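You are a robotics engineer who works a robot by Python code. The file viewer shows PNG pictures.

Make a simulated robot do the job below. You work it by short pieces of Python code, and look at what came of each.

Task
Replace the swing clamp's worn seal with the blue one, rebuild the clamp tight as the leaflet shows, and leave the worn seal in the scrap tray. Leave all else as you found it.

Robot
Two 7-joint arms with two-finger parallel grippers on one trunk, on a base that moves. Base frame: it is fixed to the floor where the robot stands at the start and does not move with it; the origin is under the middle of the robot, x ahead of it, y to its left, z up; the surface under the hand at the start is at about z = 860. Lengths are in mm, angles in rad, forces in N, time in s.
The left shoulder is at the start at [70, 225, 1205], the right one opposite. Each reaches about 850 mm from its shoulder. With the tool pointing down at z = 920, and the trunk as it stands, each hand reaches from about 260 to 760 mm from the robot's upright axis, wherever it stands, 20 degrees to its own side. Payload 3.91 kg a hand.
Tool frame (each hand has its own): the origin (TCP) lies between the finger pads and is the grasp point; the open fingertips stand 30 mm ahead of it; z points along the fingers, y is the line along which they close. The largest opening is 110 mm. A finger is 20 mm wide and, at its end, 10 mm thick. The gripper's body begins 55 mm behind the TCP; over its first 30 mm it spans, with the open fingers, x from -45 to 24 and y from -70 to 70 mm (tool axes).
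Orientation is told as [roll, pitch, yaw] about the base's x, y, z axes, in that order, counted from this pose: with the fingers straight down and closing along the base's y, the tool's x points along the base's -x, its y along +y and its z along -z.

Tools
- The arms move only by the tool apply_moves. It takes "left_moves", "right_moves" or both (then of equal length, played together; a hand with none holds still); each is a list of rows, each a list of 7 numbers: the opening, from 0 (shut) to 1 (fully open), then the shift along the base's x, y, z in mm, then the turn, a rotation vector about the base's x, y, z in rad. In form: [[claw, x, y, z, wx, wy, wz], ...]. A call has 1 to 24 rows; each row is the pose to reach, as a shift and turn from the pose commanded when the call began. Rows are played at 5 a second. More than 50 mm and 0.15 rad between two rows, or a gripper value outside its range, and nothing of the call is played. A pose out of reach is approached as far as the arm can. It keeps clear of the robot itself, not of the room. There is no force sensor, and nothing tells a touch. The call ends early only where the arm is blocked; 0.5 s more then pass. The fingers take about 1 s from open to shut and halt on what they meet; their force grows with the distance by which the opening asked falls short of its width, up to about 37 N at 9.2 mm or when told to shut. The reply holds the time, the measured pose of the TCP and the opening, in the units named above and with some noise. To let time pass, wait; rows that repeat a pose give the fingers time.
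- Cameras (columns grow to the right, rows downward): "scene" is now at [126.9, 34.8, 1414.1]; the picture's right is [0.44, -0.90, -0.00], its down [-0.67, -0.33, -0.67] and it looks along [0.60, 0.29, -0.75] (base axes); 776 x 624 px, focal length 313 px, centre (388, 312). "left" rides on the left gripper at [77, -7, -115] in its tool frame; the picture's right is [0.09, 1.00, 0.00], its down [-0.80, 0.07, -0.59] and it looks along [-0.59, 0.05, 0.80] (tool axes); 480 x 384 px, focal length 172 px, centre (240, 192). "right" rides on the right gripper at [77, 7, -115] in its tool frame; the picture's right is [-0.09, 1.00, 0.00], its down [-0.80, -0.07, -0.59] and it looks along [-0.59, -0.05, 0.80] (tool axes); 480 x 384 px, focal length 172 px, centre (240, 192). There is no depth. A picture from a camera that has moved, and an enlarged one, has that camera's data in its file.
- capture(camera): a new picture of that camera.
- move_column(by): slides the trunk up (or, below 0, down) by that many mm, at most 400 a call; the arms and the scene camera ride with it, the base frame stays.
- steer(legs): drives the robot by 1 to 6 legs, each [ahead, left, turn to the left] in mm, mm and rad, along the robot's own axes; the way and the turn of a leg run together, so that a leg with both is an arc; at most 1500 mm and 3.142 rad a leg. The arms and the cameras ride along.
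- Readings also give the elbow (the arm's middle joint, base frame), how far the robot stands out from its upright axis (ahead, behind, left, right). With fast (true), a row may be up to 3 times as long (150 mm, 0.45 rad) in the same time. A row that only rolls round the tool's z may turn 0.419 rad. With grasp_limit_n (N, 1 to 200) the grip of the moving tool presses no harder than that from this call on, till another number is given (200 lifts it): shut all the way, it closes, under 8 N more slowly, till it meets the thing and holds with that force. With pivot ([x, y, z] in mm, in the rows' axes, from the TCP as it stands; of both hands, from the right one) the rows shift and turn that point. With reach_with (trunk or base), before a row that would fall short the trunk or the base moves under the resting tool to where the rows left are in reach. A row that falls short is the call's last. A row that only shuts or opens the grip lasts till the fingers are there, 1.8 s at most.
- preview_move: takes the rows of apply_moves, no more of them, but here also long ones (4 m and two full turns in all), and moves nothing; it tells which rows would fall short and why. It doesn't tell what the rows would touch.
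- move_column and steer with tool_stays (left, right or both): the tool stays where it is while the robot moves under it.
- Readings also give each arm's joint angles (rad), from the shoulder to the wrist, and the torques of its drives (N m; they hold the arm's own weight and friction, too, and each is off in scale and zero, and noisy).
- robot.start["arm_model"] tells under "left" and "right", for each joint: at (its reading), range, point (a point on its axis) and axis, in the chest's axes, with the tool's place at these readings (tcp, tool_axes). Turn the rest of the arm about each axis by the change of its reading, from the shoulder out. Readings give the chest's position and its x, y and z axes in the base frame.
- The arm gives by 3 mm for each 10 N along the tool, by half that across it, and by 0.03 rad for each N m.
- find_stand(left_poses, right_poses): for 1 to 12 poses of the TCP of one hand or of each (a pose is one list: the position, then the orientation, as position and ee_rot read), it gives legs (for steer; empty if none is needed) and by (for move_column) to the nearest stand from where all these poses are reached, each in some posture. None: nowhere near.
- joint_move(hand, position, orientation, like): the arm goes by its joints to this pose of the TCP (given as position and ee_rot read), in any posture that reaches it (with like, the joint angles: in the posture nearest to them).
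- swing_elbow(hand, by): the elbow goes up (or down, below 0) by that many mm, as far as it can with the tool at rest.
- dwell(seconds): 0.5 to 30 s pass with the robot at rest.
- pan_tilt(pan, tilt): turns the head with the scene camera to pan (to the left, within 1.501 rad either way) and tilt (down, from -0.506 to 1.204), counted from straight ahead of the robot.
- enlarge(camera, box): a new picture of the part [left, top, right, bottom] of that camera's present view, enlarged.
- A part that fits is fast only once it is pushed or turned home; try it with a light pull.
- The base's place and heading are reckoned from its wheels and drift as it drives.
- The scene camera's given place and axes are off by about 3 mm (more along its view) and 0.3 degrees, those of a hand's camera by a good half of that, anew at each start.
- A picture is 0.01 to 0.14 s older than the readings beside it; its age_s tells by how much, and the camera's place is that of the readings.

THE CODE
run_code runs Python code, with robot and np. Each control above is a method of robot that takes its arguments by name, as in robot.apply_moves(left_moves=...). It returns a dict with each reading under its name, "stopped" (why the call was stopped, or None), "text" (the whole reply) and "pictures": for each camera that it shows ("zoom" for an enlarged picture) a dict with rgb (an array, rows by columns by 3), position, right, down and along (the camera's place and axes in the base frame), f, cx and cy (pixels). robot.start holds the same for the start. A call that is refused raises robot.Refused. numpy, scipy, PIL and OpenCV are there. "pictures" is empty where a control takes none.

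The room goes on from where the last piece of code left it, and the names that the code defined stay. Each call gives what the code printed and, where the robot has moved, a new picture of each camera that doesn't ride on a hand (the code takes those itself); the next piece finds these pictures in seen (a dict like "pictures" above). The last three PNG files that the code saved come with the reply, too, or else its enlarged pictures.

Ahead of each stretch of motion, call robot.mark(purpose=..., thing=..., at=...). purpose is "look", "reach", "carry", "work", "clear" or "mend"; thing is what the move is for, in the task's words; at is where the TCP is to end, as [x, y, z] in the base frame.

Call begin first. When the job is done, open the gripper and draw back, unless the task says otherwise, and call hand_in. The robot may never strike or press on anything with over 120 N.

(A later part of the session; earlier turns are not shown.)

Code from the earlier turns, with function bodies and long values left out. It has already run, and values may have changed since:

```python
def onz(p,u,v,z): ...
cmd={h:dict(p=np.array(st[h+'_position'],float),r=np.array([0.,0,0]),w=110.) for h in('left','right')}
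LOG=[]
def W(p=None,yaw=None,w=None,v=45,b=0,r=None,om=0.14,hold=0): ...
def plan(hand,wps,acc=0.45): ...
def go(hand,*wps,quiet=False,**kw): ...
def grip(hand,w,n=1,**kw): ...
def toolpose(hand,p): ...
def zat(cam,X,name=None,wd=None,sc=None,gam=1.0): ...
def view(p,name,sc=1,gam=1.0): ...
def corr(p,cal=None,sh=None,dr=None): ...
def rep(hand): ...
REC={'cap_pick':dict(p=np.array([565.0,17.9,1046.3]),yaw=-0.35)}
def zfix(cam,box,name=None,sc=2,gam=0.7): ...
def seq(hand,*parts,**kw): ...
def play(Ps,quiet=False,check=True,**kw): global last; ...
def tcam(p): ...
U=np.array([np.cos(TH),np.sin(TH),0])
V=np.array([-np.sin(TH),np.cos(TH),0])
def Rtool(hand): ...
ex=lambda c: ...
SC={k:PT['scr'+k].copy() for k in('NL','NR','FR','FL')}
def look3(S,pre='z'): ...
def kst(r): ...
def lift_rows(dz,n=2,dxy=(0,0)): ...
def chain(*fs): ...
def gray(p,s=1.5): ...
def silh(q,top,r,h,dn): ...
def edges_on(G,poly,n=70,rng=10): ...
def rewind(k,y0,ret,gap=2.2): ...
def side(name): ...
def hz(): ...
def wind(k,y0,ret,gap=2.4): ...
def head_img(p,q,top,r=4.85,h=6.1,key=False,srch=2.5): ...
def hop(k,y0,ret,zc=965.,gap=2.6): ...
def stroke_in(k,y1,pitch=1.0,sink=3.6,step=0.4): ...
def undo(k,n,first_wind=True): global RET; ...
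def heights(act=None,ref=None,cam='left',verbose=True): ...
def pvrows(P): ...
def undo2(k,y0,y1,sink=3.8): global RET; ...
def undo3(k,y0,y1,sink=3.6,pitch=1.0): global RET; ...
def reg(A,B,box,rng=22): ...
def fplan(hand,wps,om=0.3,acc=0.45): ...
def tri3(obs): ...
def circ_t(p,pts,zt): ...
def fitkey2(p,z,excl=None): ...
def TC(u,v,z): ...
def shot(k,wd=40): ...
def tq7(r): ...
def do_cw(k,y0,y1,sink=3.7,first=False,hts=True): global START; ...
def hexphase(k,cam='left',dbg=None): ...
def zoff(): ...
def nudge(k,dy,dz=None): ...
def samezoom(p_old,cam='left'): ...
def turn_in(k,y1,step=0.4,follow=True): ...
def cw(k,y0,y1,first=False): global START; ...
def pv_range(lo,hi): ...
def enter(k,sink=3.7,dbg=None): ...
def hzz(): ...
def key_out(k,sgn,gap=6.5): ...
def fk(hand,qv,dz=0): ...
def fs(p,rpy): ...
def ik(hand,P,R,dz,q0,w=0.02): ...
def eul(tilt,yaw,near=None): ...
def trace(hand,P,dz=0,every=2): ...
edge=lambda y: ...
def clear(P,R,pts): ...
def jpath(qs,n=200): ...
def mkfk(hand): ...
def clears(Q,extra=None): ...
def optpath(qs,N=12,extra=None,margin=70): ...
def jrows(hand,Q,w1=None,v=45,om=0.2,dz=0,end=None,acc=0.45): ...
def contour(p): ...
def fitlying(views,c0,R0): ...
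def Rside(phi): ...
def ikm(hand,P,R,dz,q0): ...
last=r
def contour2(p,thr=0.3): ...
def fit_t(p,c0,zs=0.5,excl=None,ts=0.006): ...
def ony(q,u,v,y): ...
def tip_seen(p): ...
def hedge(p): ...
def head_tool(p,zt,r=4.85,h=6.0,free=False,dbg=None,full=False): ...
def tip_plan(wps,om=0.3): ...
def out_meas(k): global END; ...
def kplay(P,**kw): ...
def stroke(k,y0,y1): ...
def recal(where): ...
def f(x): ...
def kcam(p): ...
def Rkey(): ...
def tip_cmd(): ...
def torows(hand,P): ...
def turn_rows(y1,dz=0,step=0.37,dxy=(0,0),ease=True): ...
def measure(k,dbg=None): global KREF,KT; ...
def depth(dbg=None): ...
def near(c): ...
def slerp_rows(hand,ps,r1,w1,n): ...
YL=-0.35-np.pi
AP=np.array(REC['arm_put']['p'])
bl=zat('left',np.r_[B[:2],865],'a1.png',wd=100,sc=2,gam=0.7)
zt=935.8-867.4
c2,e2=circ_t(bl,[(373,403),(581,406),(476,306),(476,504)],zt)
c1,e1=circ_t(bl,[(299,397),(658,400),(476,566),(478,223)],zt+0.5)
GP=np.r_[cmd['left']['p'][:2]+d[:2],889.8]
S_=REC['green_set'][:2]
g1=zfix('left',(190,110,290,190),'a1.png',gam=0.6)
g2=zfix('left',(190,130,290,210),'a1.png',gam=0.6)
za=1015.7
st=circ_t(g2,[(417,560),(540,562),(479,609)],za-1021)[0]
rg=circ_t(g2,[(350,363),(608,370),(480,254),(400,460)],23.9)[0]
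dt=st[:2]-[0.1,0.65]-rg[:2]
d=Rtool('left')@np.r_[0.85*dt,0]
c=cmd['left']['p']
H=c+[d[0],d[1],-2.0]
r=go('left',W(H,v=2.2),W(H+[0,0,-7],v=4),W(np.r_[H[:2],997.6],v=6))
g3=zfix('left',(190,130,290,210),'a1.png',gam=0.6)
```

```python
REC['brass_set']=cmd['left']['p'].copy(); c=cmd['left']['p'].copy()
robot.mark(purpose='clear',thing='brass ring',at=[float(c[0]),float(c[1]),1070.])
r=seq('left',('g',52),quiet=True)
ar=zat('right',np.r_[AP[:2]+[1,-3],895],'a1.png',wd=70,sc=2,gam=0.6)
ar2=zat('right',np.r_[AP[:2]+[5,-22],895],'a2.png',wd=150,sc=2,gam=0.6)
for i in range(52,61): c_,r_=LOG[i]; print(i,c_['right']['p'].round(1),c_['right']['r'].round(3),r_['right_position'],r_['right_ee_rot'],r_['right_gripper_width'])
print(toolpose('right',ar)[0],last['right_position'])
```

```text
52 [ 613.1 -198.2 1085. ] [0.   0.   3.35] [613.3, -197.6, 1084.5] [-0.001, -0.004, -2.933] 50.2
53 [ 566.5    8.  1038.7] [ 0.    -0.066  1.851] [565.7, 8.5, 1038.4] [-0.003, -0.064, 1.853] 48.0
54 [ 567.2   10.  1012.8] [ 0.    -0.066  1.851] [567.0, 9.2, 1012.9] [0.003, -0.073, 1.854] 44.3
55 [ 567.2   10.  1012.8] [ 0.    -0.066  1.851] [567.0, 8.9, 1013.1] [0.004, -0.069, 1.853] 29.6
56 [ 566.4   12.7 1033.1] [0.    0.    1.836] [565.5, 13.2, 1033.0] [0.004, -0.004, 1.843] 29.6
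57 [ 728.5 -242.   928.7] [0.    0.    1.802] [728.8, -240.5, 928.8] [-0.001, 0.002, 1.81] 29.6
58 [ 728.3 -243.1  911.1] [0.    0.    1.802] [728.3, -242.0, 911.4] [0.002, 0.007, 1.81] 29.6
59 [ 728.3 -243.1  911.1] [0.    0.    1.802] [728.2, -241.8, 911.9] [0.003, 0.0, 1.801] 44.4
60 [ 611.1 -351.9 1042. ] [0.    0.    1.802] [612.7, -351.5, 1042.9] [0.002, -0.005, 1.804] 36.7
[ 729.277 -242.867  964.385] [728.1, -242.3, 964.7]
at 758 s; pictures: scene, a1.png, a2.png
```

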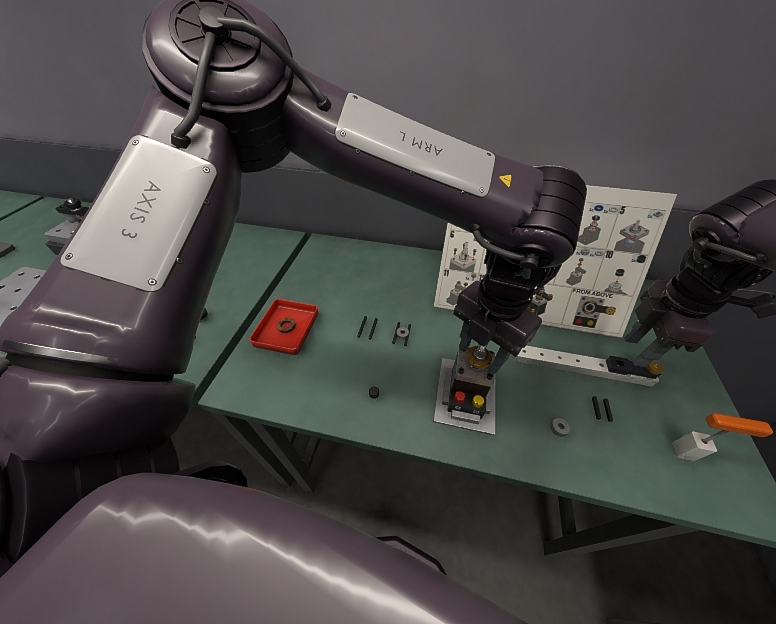

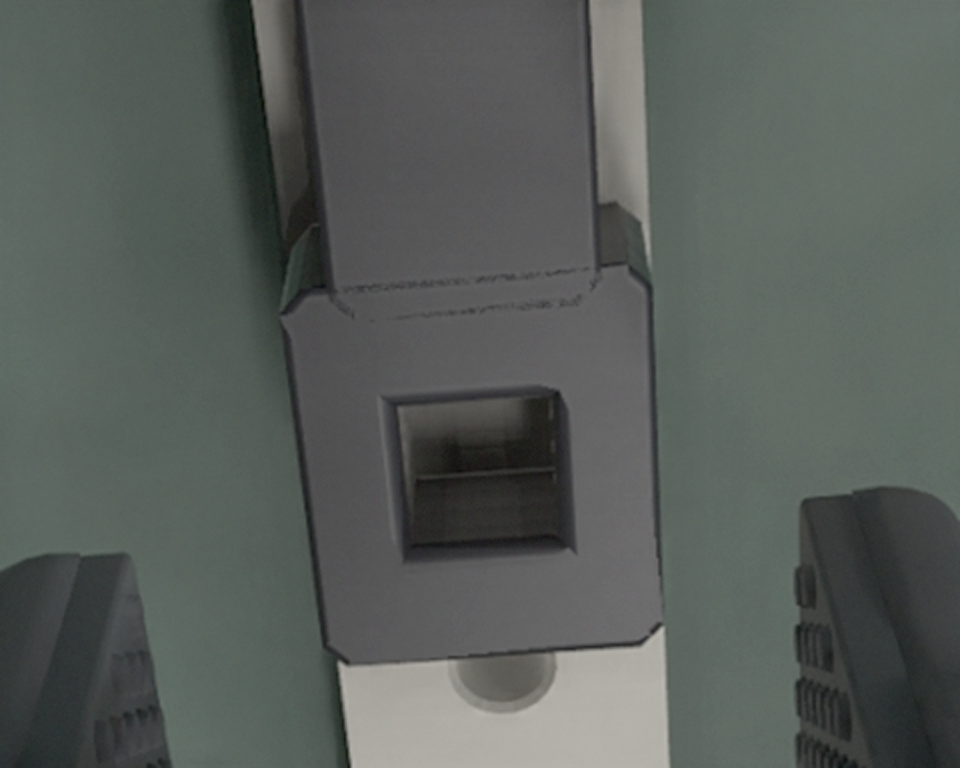

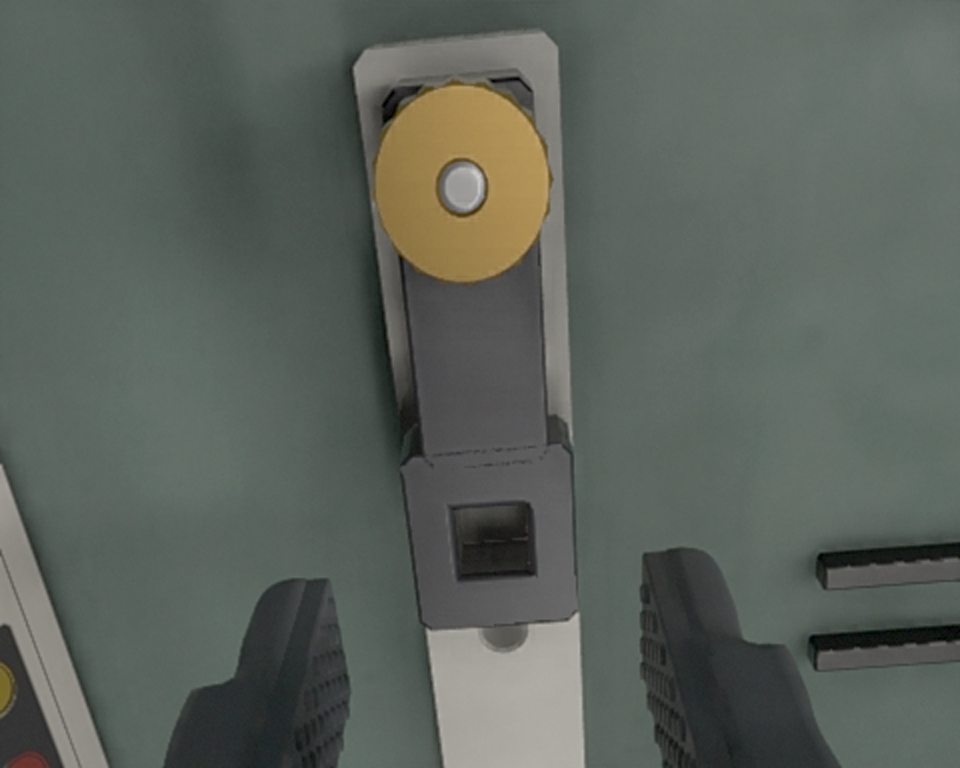

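```python
q=tcam(ar); zt=68.9
def quad(q,pts,z):
    X=np.array([onz(q,u,v,z)[:2] for u,v in pts]); E=np.roll(X,-1,0)-X; a=np.arctan2(E[:,1],E[:,0]); a=(a+np.pi/4)%(np.pi/2)-np.pi/4
    return X.mean(0).round(2),np.linalg.norm(E,axis=1).round(2),a.round(3)
print('hole outer',quad(q,[(380,396),(566,385),(577,553),(402,563)],zt))
print('hole inner',quad(q,[(397,406),(555,396),(562,535),(411,545)],zt+1.1))
print('hub',[onz(q,u,v,zt+0.5).round(2) for u,v in [(281,316),(653,288),(662,625),(326,648)]])
print('knob',circ_t(ar2,[(375,186),(549,182),(463,282),(459,84)],964.5-907))
# square on the rod, from the left camera's last picture
q3=tcam(g3); Pt,Rt=toolpose('left',g3)
for z in (995.5,):
    X=np.array([Pt+Rt@onz(q3,u,v,997.7-z) for u,v in [(390,474),(507,427),(570,517)]]); print(X.round(2)); E=np.diff(X,axis=0); print(np.linalg.norm(E,axis=1),np.arctan2(E[:,1],E[:,0])%(np.pi/2),(X[0]+X[2])/2)
```

```text
hole outer (array([-4.73,  0.33]), array([15.25, 15.04, 15.01, 15.06]), array([ 0.024, -0.002,  0.023, -0.018]))
hole inner (array([-4.83,  0.32]), array([13.07, 12.48, 12.98, 12.55]), array([0.02 , 0.015, 0.014, 0.007]))
hub [array([ 10.15, -14.63,  69.4 ]), array([ 9.88, 15.29, 69.4 ]), array([-20.18,  14.93,  69.4 ]), array([-19.9 , -14.64,  69.4 ])]
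knob (array([53.44,  0.61, 12.19]), np.float64(0.04))
[[567.12  22.5  994.94]
 [569.04  11.97 994.89]
 [559.1    8.97 994.9 ]]
[10.709 10.387] [0.18  0.293] [563.108  15.736 994.92 ]
at 758 s; pictures: none, as the robot has not moved
```

```python
c=cmd['left']['p'].copy(); WP=np.array(REC['washer_put']['p'])
d=Rtool('right')@np.array([0,0.3,0]); GP=np.r_[cmd['right']['p'][:2]+d[:2],911.3]
robot.mark(purpose='reach',thing='swing arm',at=[float(x) for x in GP])
PLw=fplan('left',[W(c+[0,0,40],v=30),W(c+[0,4,80],yaw=YL+0.15,b=18),W((WP[0]-4,WP[1]-15,1050),yaw=-1.75,w=42,b=55),W((WP[0],WP[1],942),yaw=-1.34,w=40)],om=0.26)
print(len(PLw)); print(PLw[:,[0,1,2,5,6]].round(1))
PRa=plan('right',[W(GP+[0,0,18],yaw=1.812,v=8),W(GP,w=42,v=6)]); print(len(PRa))
print(robot.preview_move(left_moves=torows('left',PLw))['text'])
```

```text
13
[[ 565.2   15.1 1006.7   -3.5   52. ]
 [ 565.2   15.1 1032.1   -3.5   52. ]
 [ 565.5   18.6 1066.1   -3.4   52. ]
 [ 573.1   39.1 1074.    -3.1   50.7]
 [ 582.4   62.5 1069.7   -2.9   49.1]
 [ 591.7   85.8 1065.4   -2.6   47.6]
 [ 601.   109.2 1061.2   -2.4   46. ]
 [ 610.2  132.4 1056.    -2.1   44.5]
 [ 618.6  153.9 1044.2   -1.9   43. ]
 [ 625.4  172.2 1018.3   -1.7   41.6]
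 [ 628.   180.4  977.9   -1.5   40.7]
 [ 629.   184.1  951.    -1.4   40.2]
 [ 629.3  185.4  942.    -1.3   40. ]]
8
every row is in reach
at 758 s; pictures: scene
```

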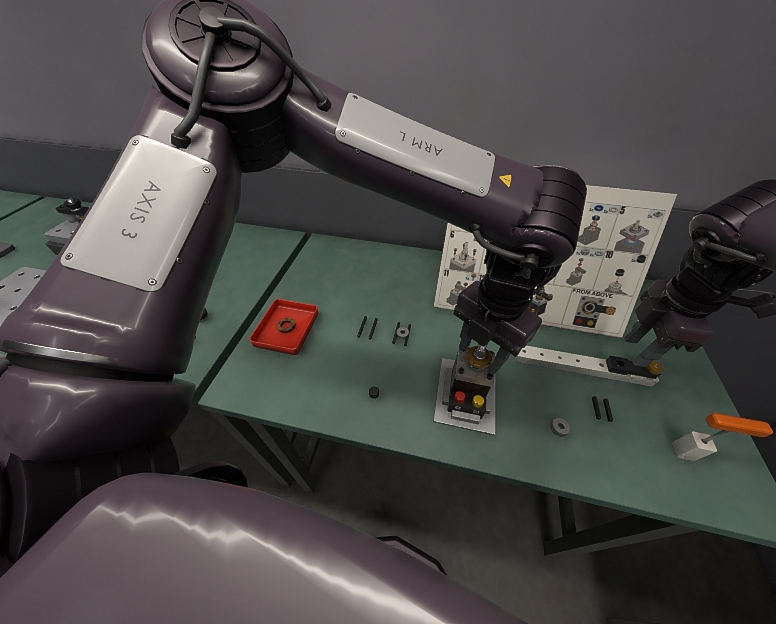

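```python
PRa=plan('right',[W(GP+[0,0,18],yaw=1.812,v=6),W(GP,w=42,v=4)])
r=play({'left':PLw,'right':PRa},fast=True)
r=grip('right',0)
a1=zfix('right',(170,110,310,222),'a1.png',gam=0.6)
s3=zat('scene',(565,17,985),'a2.png',wd=50,gam=0.6)
wl=zat('left',np.r_[WP[:2],868],'a3.png',wd=100,sc=2,gam=0.6)
```

```text
left t 761.6 p [626.6, 186.7, 943.1] d [-2.7  1.3  1.1] rot [0.0, 0.003, -1.338] w 40.1 
   q [1.941, 0.583, -2.136, 1.585, -1.21, 0.298, 1.201] tq [17.27, -1.45, 7.29, -3.23, -0.02, -0.02, 0.0]
right t 761.6 p [727.7, -240.8, 912.0] d [-0.3  2.4  0.7] rot [0.004, 0.0, 1.818] w 42.4 
   q [1.78, 0.332, -2.251, 0.965, -1.157, 0.501, 0.426] tq [21.8, -1.21, 5.44, -3.08, -0.18, -0.27, -0.19]
right t 762.8 p [727.4, -240.8, 912.5] d [-0.6  2.4  1.2] rot [-0.001, -0.001, 1.817] w 29.4 
   q [1.782, 0.339, -2.246, 0.976, -1.154, 0.494, 0.429] tq [21.56, -0.99, 5.23, -3.55, -0.15, -0.23, -0.23]
at 763 s; pictures: scene, a1.png, a2.png, a3.png
```

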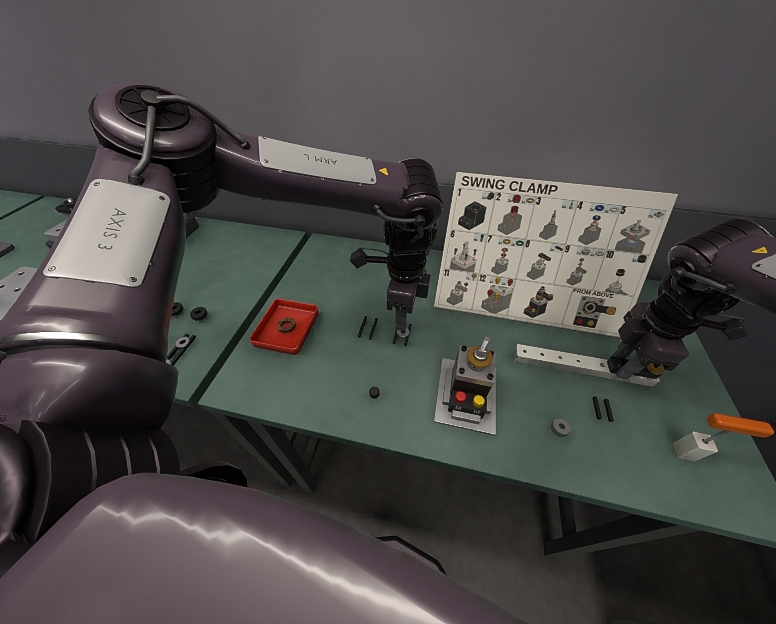

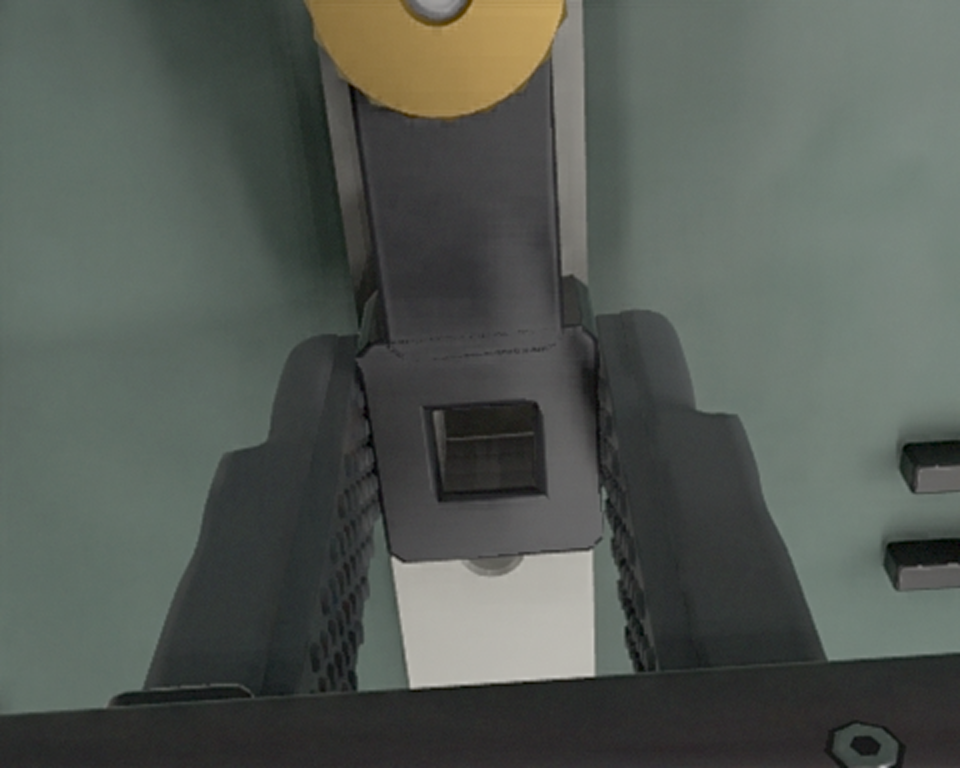

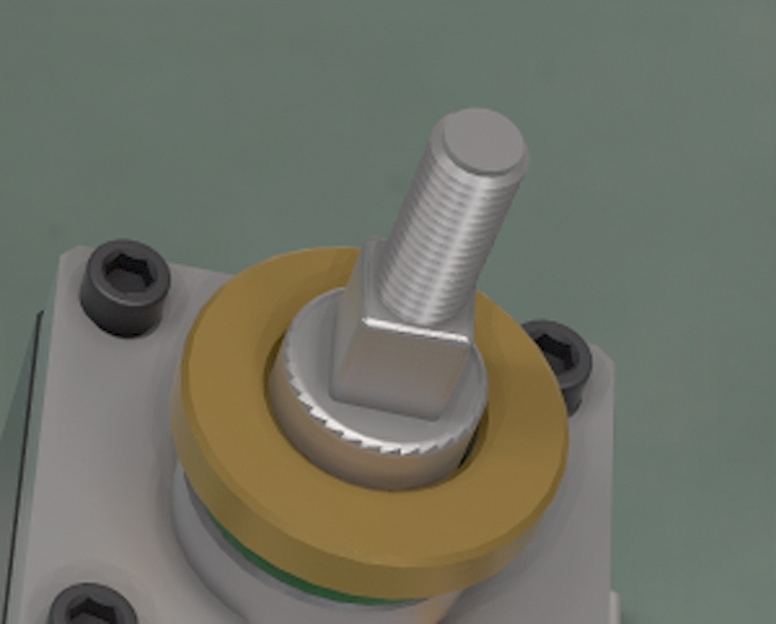

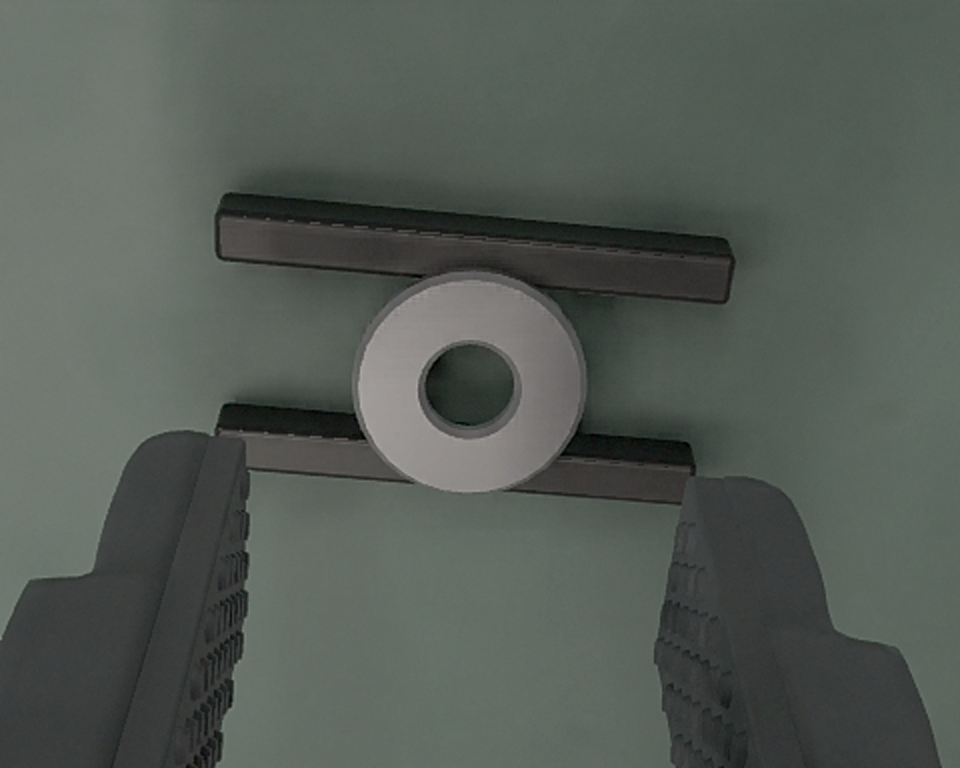

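```python
qs=corr(s3,sh=np.zeros(6))
for pts,z in (([(366,318),(470,338)],995.2),([(333,397),(437,419)],980.3)):
    X=np.array([onz(qs,u,v,z) for u,v in pts]); E=X[1]-X[0]; print(X.round(1).tolist(),np.linalg.norm(E).round(1),(np.arctan2(E[1],E[0])+np.pi/2).round(3))
print('stud',onz(qs,484,141,1022).round(2),'NL/FL',onz(qs,128,272,955.2).round(2),SC['FL'])
q=tcam(a1); zt=912.0-895.6
print('hole outer',quad(q,[(422,406),(541,399),(548,495),(439,502)],zt))
print('hub',[onz(q,u,v,zt+0.5).round(2) for u,v in [(356,360),(600,341),(602,540),(390,554)]])
p=robot.enlarge(camera='scene',box=[430,165,690,345])['pictures']['zoom']; view(p,'a1.png',2,0.8);
```

```text
[[557.5, 19.4, 995.2], [559.8, 8.8, 995.2]] 10.8 0.22
[[557.4, 19.7, 980.3], [559.6, 8.9, 980.3]] 11.0 0.199
stud [ 563.36   14.63 1022.  ] NL/FL [582.83  45.67 955.2 ] [582.064  46.001 955.197]
hole outer (array([-2.59,  0.19]), array([15.14, 14.59, 14.67, 14.76]), array([ 0.019, -0.01 ,  0.009, -0.041]))
hub [array([ 11.77, -15.05,  16.9 ]), array([11.75, 15.25, 16.9 ]), array([-18.39,  14.78,  16.9 ]), array([-18.25, -14.74,  16.9 ])]
at 763 s; pictures: a1.png
```

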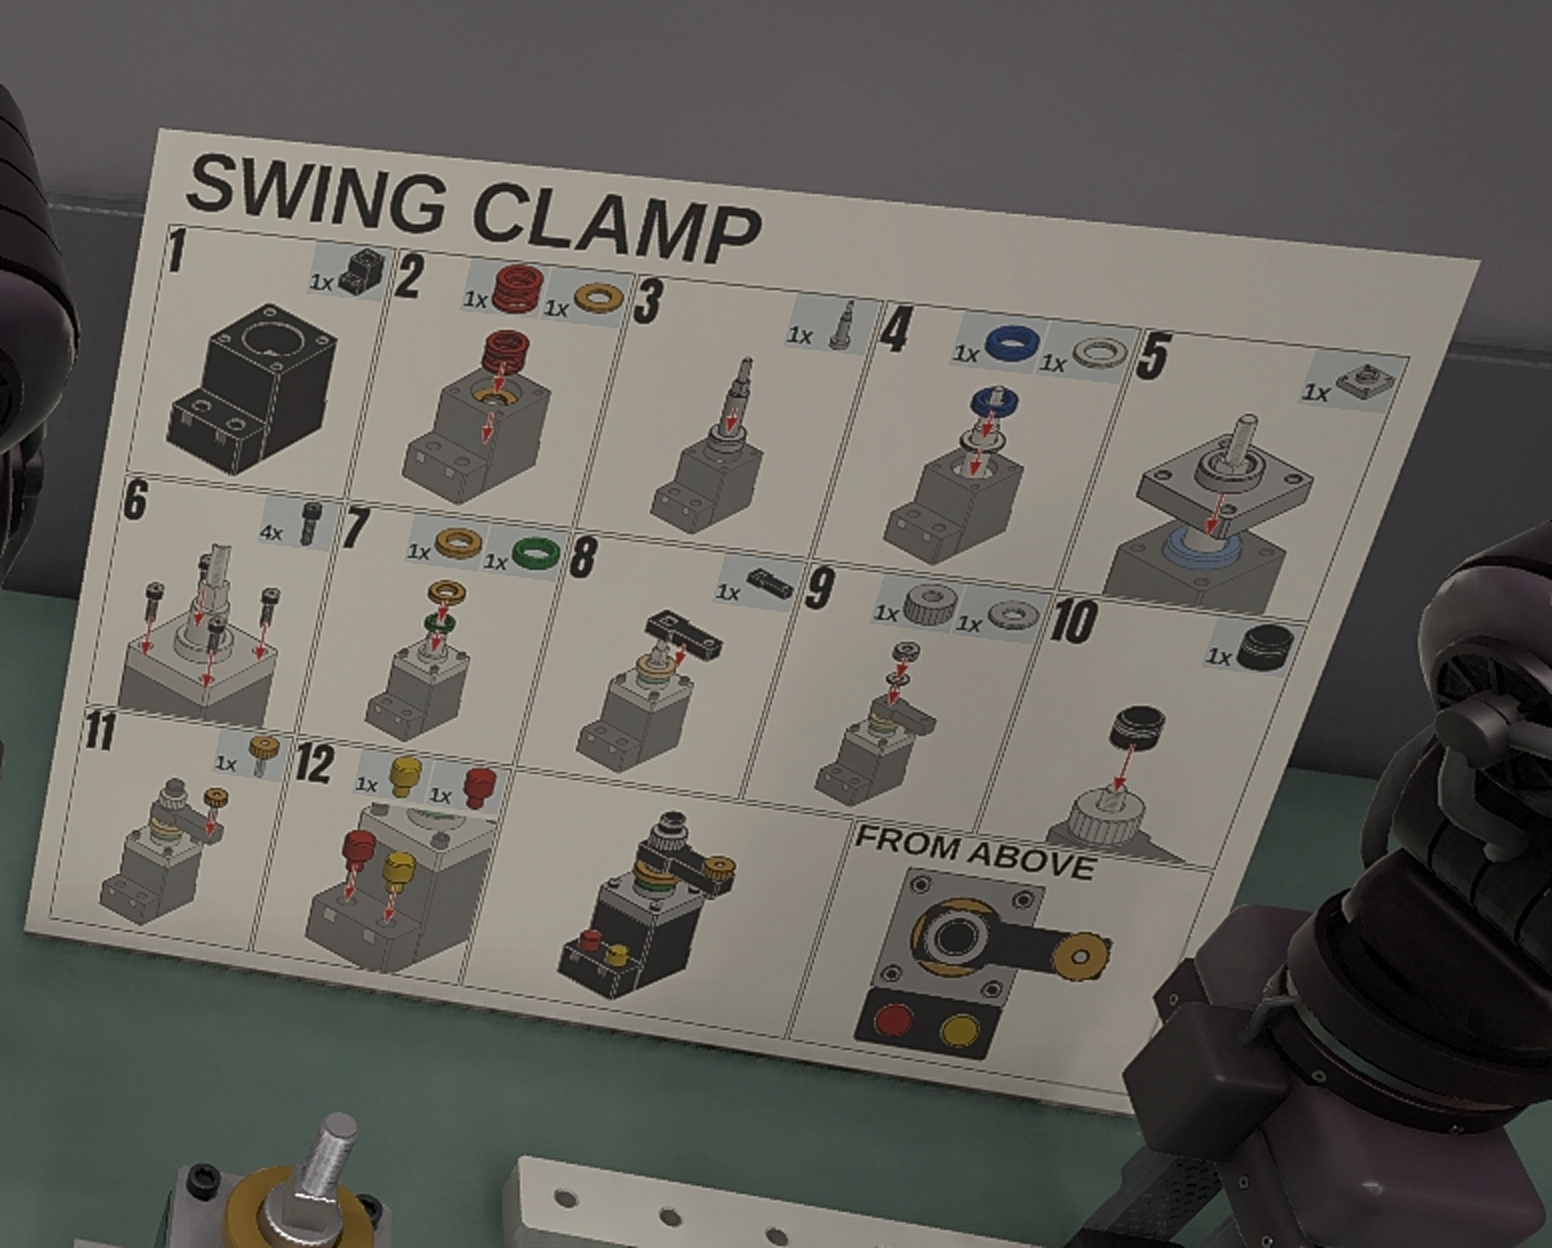

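```python
c=cmd['right']['p'].copy(); HA=np.array([564.4,11.3,1061.0])
robot.mark(purpose='carry',thing='swing arm',at=[564.4,11.3,1012.5])
r=go('right',W(c+[0,0,22],v=9),W(c+[-10,15,130],v=40,b=60),W(HA+[0,0,20],yaw=1.792,b=16,v=40),W(HA,v=12)); rep('right')
a2=zfix('right',(190,120,290,200),'a1.png',gam=0.6)
s3=zat('scene',(565,10,1015),'a2.png',wd=80,gam=0.6)
a3=zfix('right',(170,110,310,222),'a3.png',gam=0.6)
```

```text
right t 767.0 p [564.6, 12.1, 1060.5] d [ 0.2  0.8 -0.5] rot [0.0, -0.001, 1.791] w 29.4 
   q [2.178, 0.091, -1.963, 1.564, -1.243, 0.602, 1.232] tq [16.92, 2.04, 7.41, -4.64, -0.18, -0.08, -0.27]
right cam-TCP [ 565.44   11.75 1060.62] minus cmd [ 1.04  0.45 -0.38] rp [-0.4 -2.8] dyaw -1.1
at 767 s; pictures: scene, a1.png, a2.png, a3.png
```

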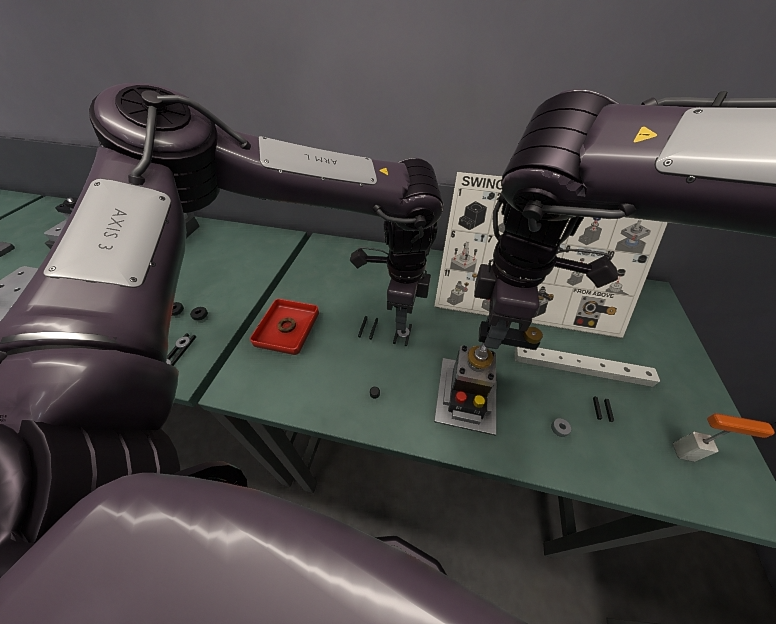

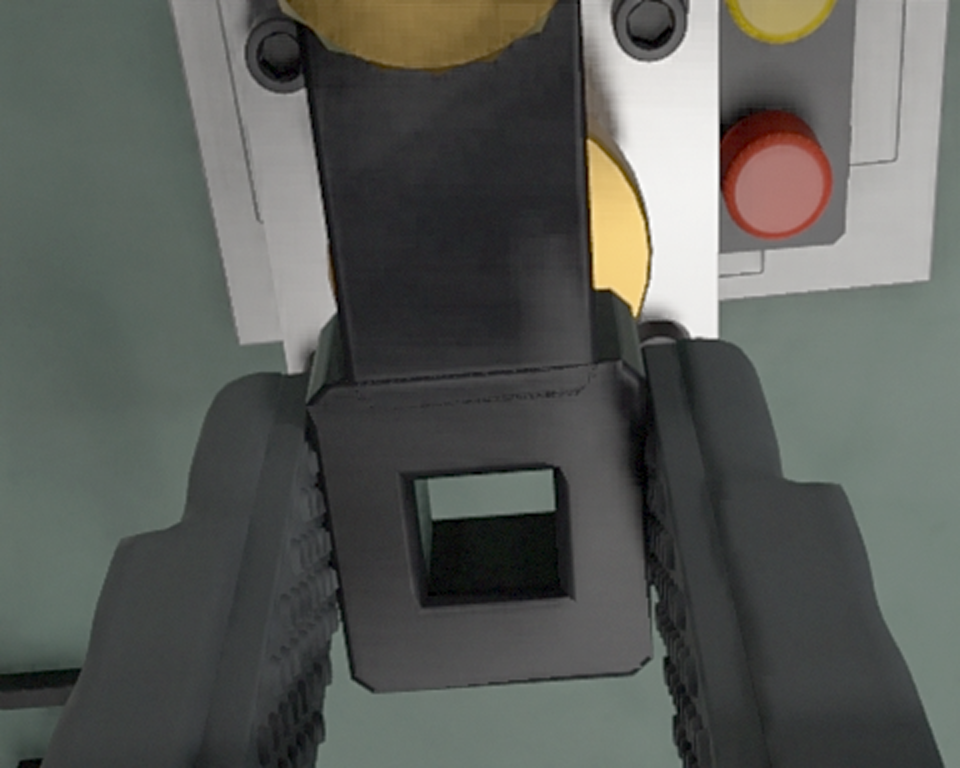

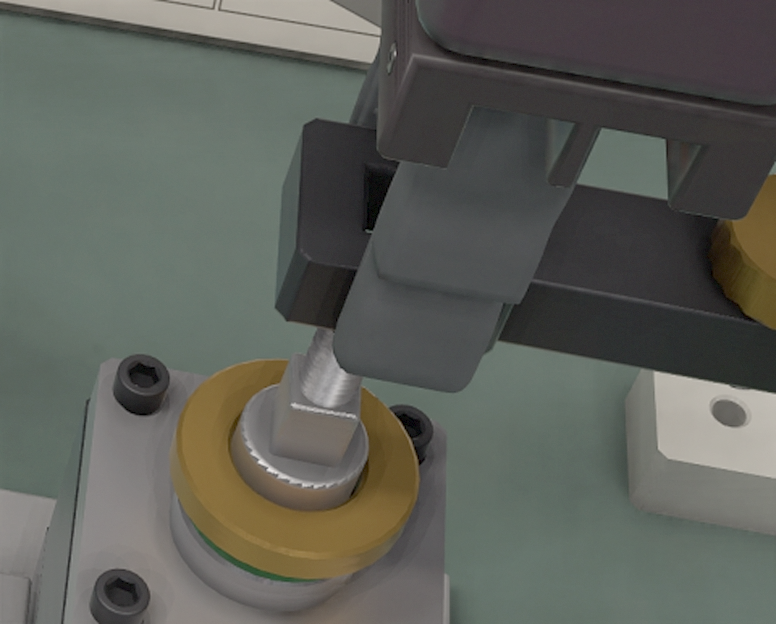

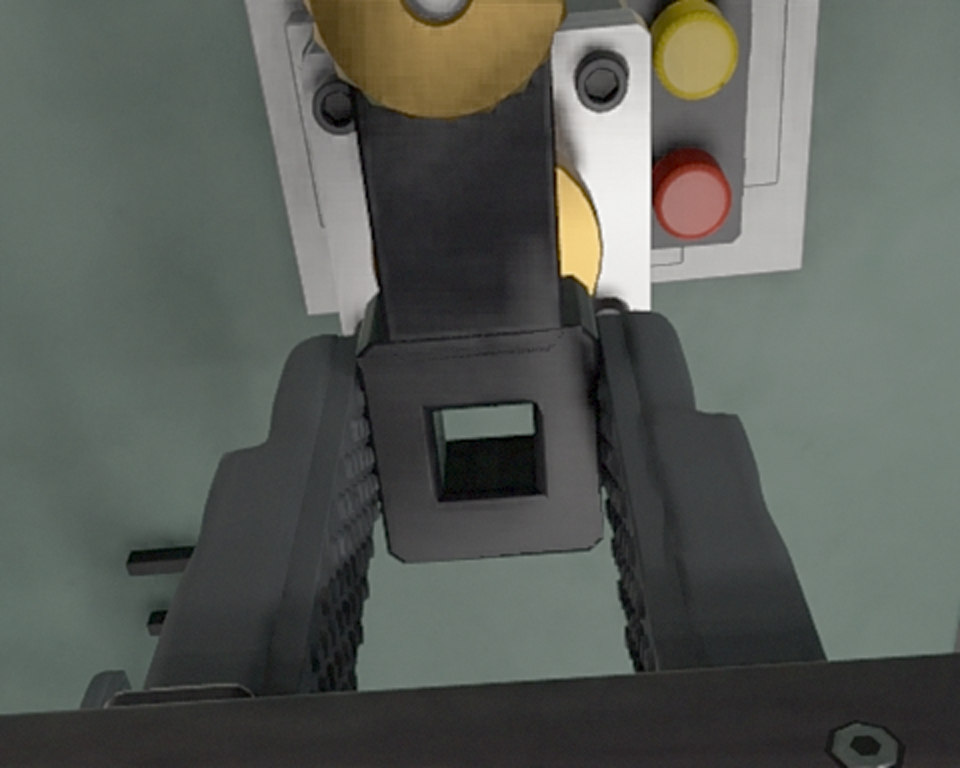

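```python
za=1060.55; Pt,Rt=toolpose('right',a2); Pt[2]=za; q=tcam(a2)
nr=Pt+Rt@onz(q,649,25,za-955.2); fr=Pt+Rt@onz(q,283,55,za-955.2); print('NR',nr.round(2),(nr-SC['NR']).round(2),'FR',(fr-SC['FR']).round(2))
off=((nr-SC['NR'])*2+(fr-SC['FR']))/3
hole_b=Pt+Rt@[-3.1,0.1,32.4]-off; print('hole bottom in screw frame',hole_b.round(2))
print('brass',Pt+Rt@np.r_[circ_t(a2,[(590,138),(630,180),(651,250),(640,315),(330,270)],za-973.8)[0][:2],za-973.8]-off)
# rod against the screws, left camera (brass hover picture)
Pl,Rl=toolpose('left',g1); ql=tcam(g1); zl=1060.9
fl=Pl+Rl@onz(ql,231,179,zl-955.2); nr2=Pl+Rl@onz(ql,709,330,zl-955.2); o2=(fl-SC['FL']+nr2-SC['NR'])/2; print((fl-SC['FL']).round(2),(nr2-SC['NR']).round(2))
print('stud (left cam)',(Pl+Rl@[0.18,1.56,zl-1021]-o2).round(2),'shoulder',(Pl+Rl@[-0.02,0.92,zl-979.9]-o2).round(2))
qs=corr(s3,sh=np.zeros(6)); o3=(onz(qs,144,374,955.2)-SC['FL']+onz(qs,121,586,955.2)-SC['NL'])/2; print(o3)
sq=(onz(qs,292,405,995.2)+onz(qs,358,417,995.2))/2+5.4*U-o3; print('square (scene)',sq.round(2))
for nm,(u,v),z,uv in (('top far-left',(305,124),1044.0,(13.5,15)),('top near-left',(298,250),1044.0,(-13.5,15)),('bottom near-left',(277,307),1028.4,(-13.5,15))):
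    print(nm,(onz(qs,u,v,z)-o3-uv[0]*U-uv[1]*V).round(2))
```

```text
NR [547.1  -10.69 955.14] [ 0.58  0.84 -0.15] FR [ 0.29 -0.18 -0.  ]
hole bottom in screw frame [ 564.17   14.34 1028.26]
brass [563.445  16.295 973.911]
[ 0.95 -1.36  0.07] [ 0.51 -0.5  -0.24]
stud (left cam) [ 562.62   15.46 1021.04] shoulder [562.66  16.28 979.94]
[1.081 0.11  0.009]
square (scene) [562.43  15.17 995.19]
top far-left [ 563.04   14.87 1043.99]
top near-left [ 563.52   15.24 1043.99]
bottom near-left [ 564.12   15.31 1028.39]
at 767 s; pictures: none, as the robot has not moved
```

```python
c=cmd['right']['p'].copy(); H=c+[-1.3,0.7,-3.5]
r=go('right',W(H,v=3),W(H+[0,0,-8],v=5),W(np.r_[H[:2],1031.5],v=9)); rep('right')
a2=zfix('right',(205,155,275,211),'a1.png',gam=0.5)
s3=zat('scene',(565,10,1000),'a2.png',wd=60,gam=0.6)
```

```text
right t 768.6 p [563.7, 13.0, 1033.8] d [0.6 1.  2.3] rot [0.001, -0.002, 1.793] w 29.4 
   q [2.131, 0.089, -1.99, 1.59, -1.192, 0.55, 1.267] tq [17.12, 2.86, 7.74, -3.75, -0.14, -0.24, -0.17]
right cam-TCP [ 563.53   12.31 1031.87] minus cmd [0.43 0.31 0.37] rp [ 1.8 -1.1] dyaw -0.9
at 769 s; pictures: scene, a1.png, a2.png
```

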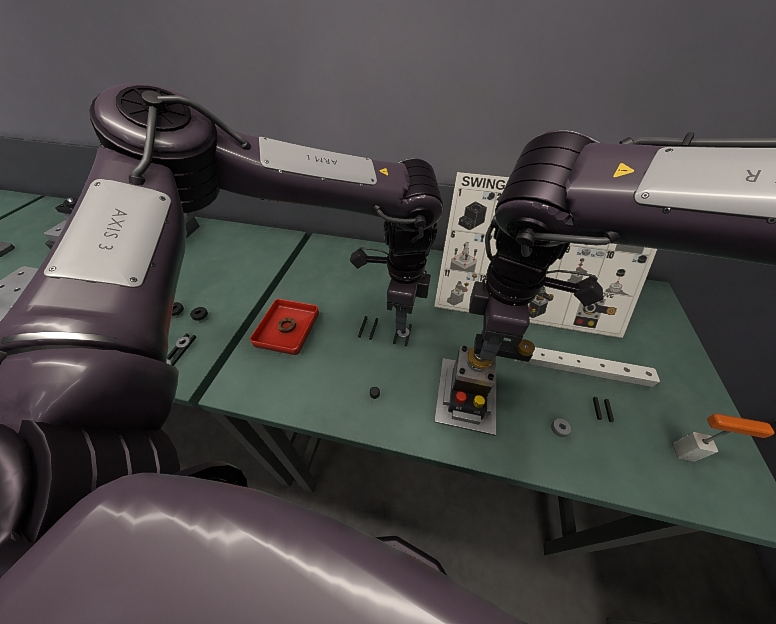

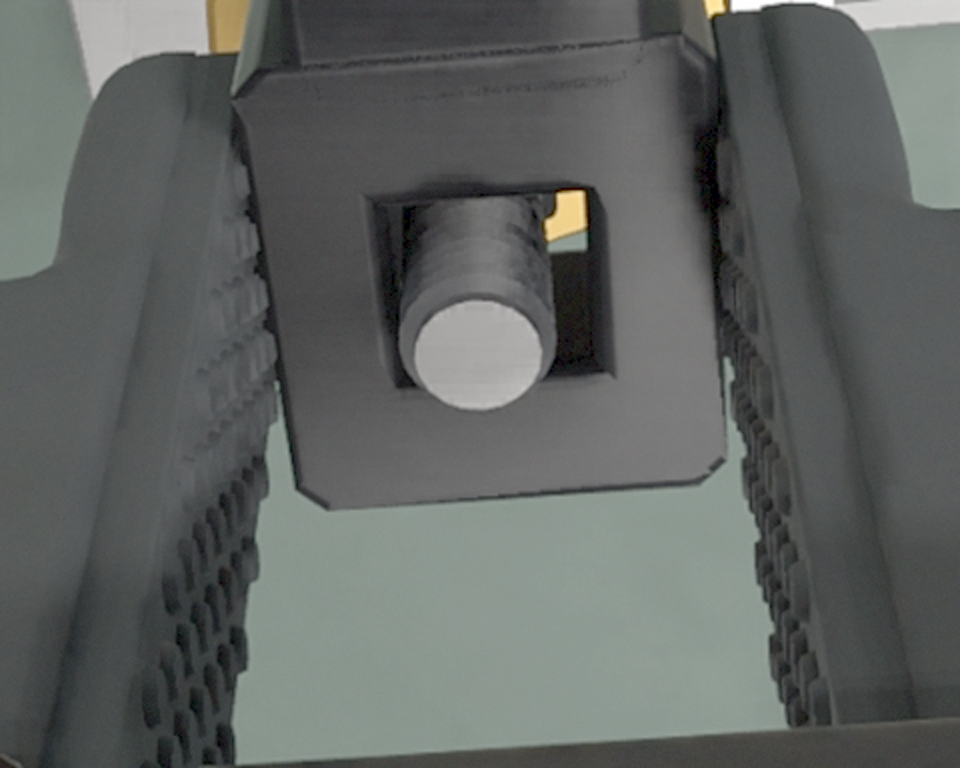

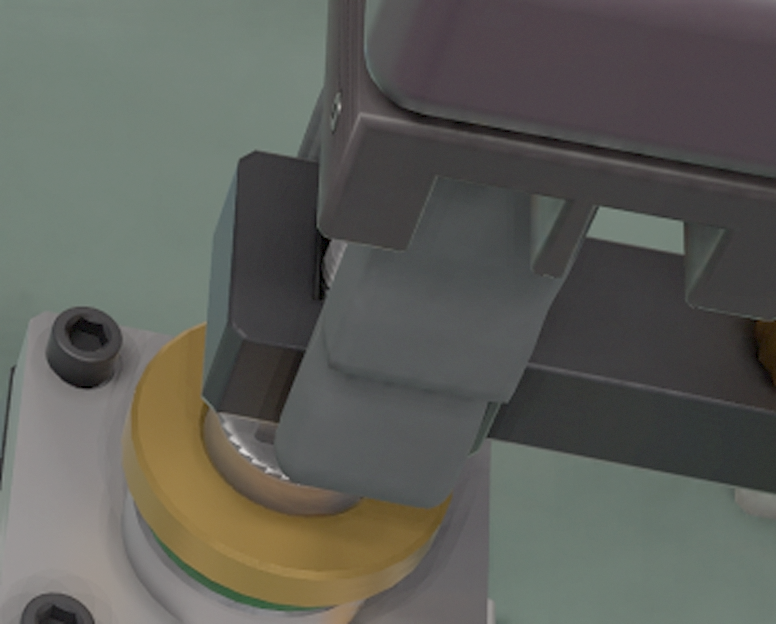

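```python
q=tcam(a2); za=np.mean([toolpose('right',robot.capture(camera='right')['pictures']['right'])[0][2] for i in range(4)]); print(za)
for zz in (za,za+1): print('stud',circ_t(a2,[(413,355),(543,352),(478,299),(478,410)],zz-1022))
print('hole outer',quad(q,[(365,196),(605,181),(617,378),(397,391)],16.4))
print('hub',np.mean([onz(q,u,v,16.9) for u,v in [(232,98),(718,62),(727,462),(297,487)]],0),[onz(q,u,v,16.9).round(2) for u,v in [(232,98),(718,62),(727,462),(297,487)]])
```

```text
1031.8713449883903
stud (array([-3.6 , -1.01,  4.15]), np.float64(0.03))
stud (array([-4.25, -1.07,  4.18]), np.float64(0.03))
hole outer (array([-2.79,  0.24]), array([15.27, 14.98, 14.82, 15.  ]), array([ 0.015,  0.   ,  0.015, -0.03 ]))
hub [-3.035  0.058 16.9  ] [array([ 12.11, -15.  ,  16.9 ]), array([11.97, 15.14, 16.9 ]), array([-18.32,  14.99,  16.9 ]), array([-17.89, -14.9 ,  16.9 ])]
at 769 s; pictures: none, as the robot has not moved
```

```python
d=Rtool('right')@np.array([-0.95,-1.0,0]); c=cmd['right']['p'].copy(); H=c+[d[0],d[1],-1.5]
r=go('right',W(H,v=1.5),W(H+[0,0,-7],v=3),W(np.r_[H[:2],1012.5],v=5)); rep('right')
a3=zfix('right',(205,155,275,211),'a1.png',gam=0.5)
s3=zat('scene',(565,0,985),'a2.png',wd=80,gam=0.6)
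```

```text
right t 770.0 p [564.3, 14.1, 1012.9] d [0.4 1.  0.4] rot [0.002, -0.002, 1.79] w 29.4 
   q [2.093, 0.079, -2.004, 1.583, -1.173, 0.513, 1.274] tq [16.84, 1.41, 7.61, -4.08, 0.03, -0.17, -0.3]
right cam-TCP [ 564.35   14.97 1012.8 ] minus cmd [0.49 1.82 0.3 ] rp [ 3.  -2.8] dyaw -1.0
at 770 s; pictures: scene, a1.png, a2.png
```

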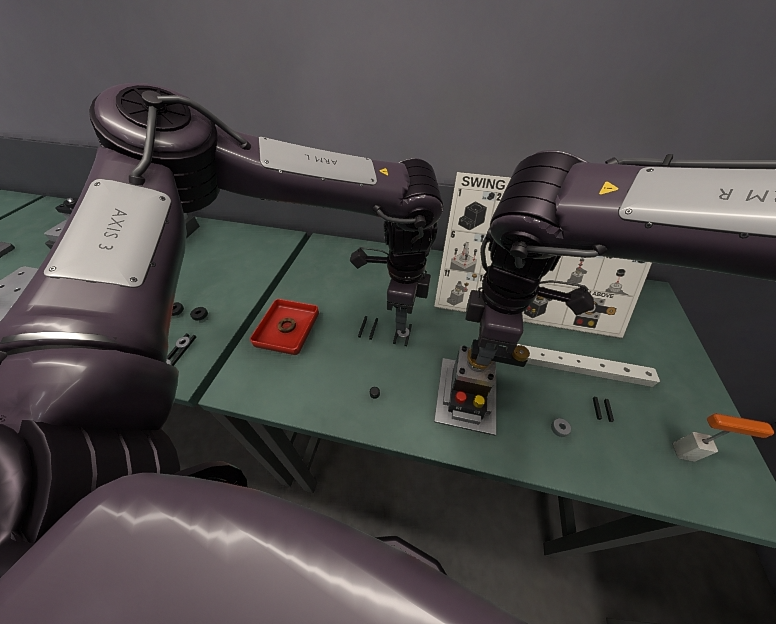

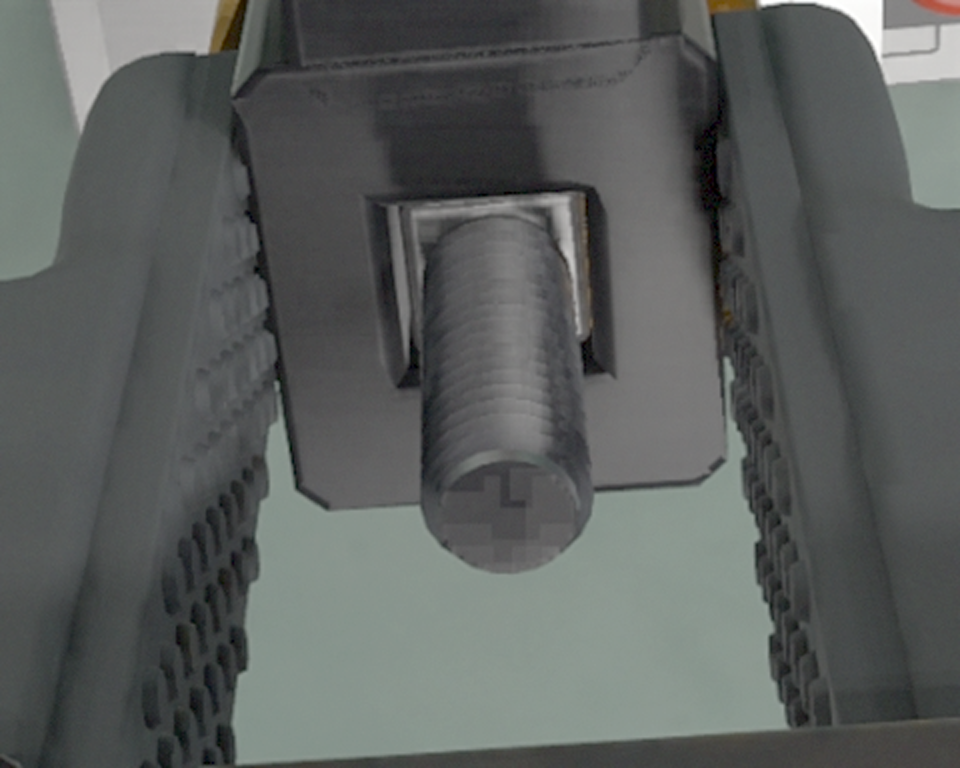

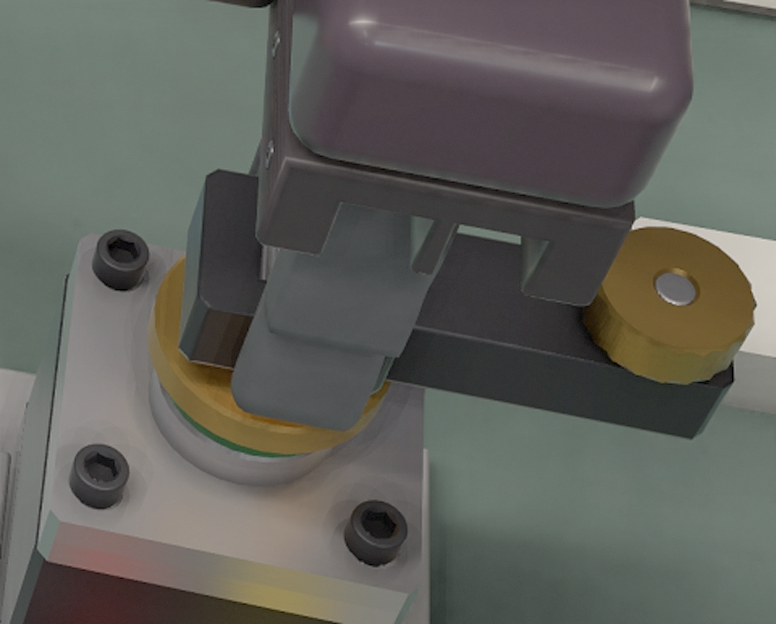

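```python
REC['arm_set']=cmd['right']['p'].copy(); c=cmd['right']['p'].copy()
robot.mark(purpose='clear',thing='swing arm',at=[float(c[0]),float(c[1]),1070.])
r=seq('right',('g',44),quiet=True)
wl=zat('left',np.r_[WP[:2],868],'a3.png',wd=80,sc=2,gam=0.6)
zl=np.mean([toolpose('left',robot.capture(camera='left')['pictures']['left'])[0][2] for i in range(4)]); print(zl,last['left_position'])
for i in range(45,53): c_,r_=LOG[i]; print(i,c_['left']['p'].round(1),c_['left']['r'].round(3),r_['left_position'],r_['left_gripper_width'])
sw=zat('scene',np.r_[WP[:2],868],'a2.png',wd=50,gam=0.6)
```

```text
942.9422534652479 [627.7, 186.5, 941.8]
45 [ 566.2   15.9 1061. ] [ 0.    0.   -1.34] [564.4, 16.6, 1062.2] 37.5
46 [ 566.5   12.5 1027. ] [ 0.     0.065 -1.34 ] [563.9, 14.5, 1027.6] 35.2
47 [ 566.5   12.5 1027. ] [ 0.     0.065 -1.34 ] [566.0, 12.4, 1027.7] 26.7
48 [ 566.6   12.2 1035. ] [ 0.     0.065 -1.34 ] [564.7, 12.2, 1036.8] 26.7
49 [629.3 185.4 901.4] [ 0.    0.   -1.34] [627.3, 186.9, 902.0] 26.7
50 [629.3 185.4 895.2] [ 0.    0.   -1.34] [628.3, 185.2, 898.7] 26.7
51 [629.3 185.4 895.2] [ 0.    0.   -1.34] [626.9, 185.1, 898.7] 35.3
52 [ 529.8  229.7 1075. ] [ 0.    0.   -0.15] [528.5, 229.3, 1076.0] 55.6
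at 771 s; pictures: scene, a3.png, a2.png
```

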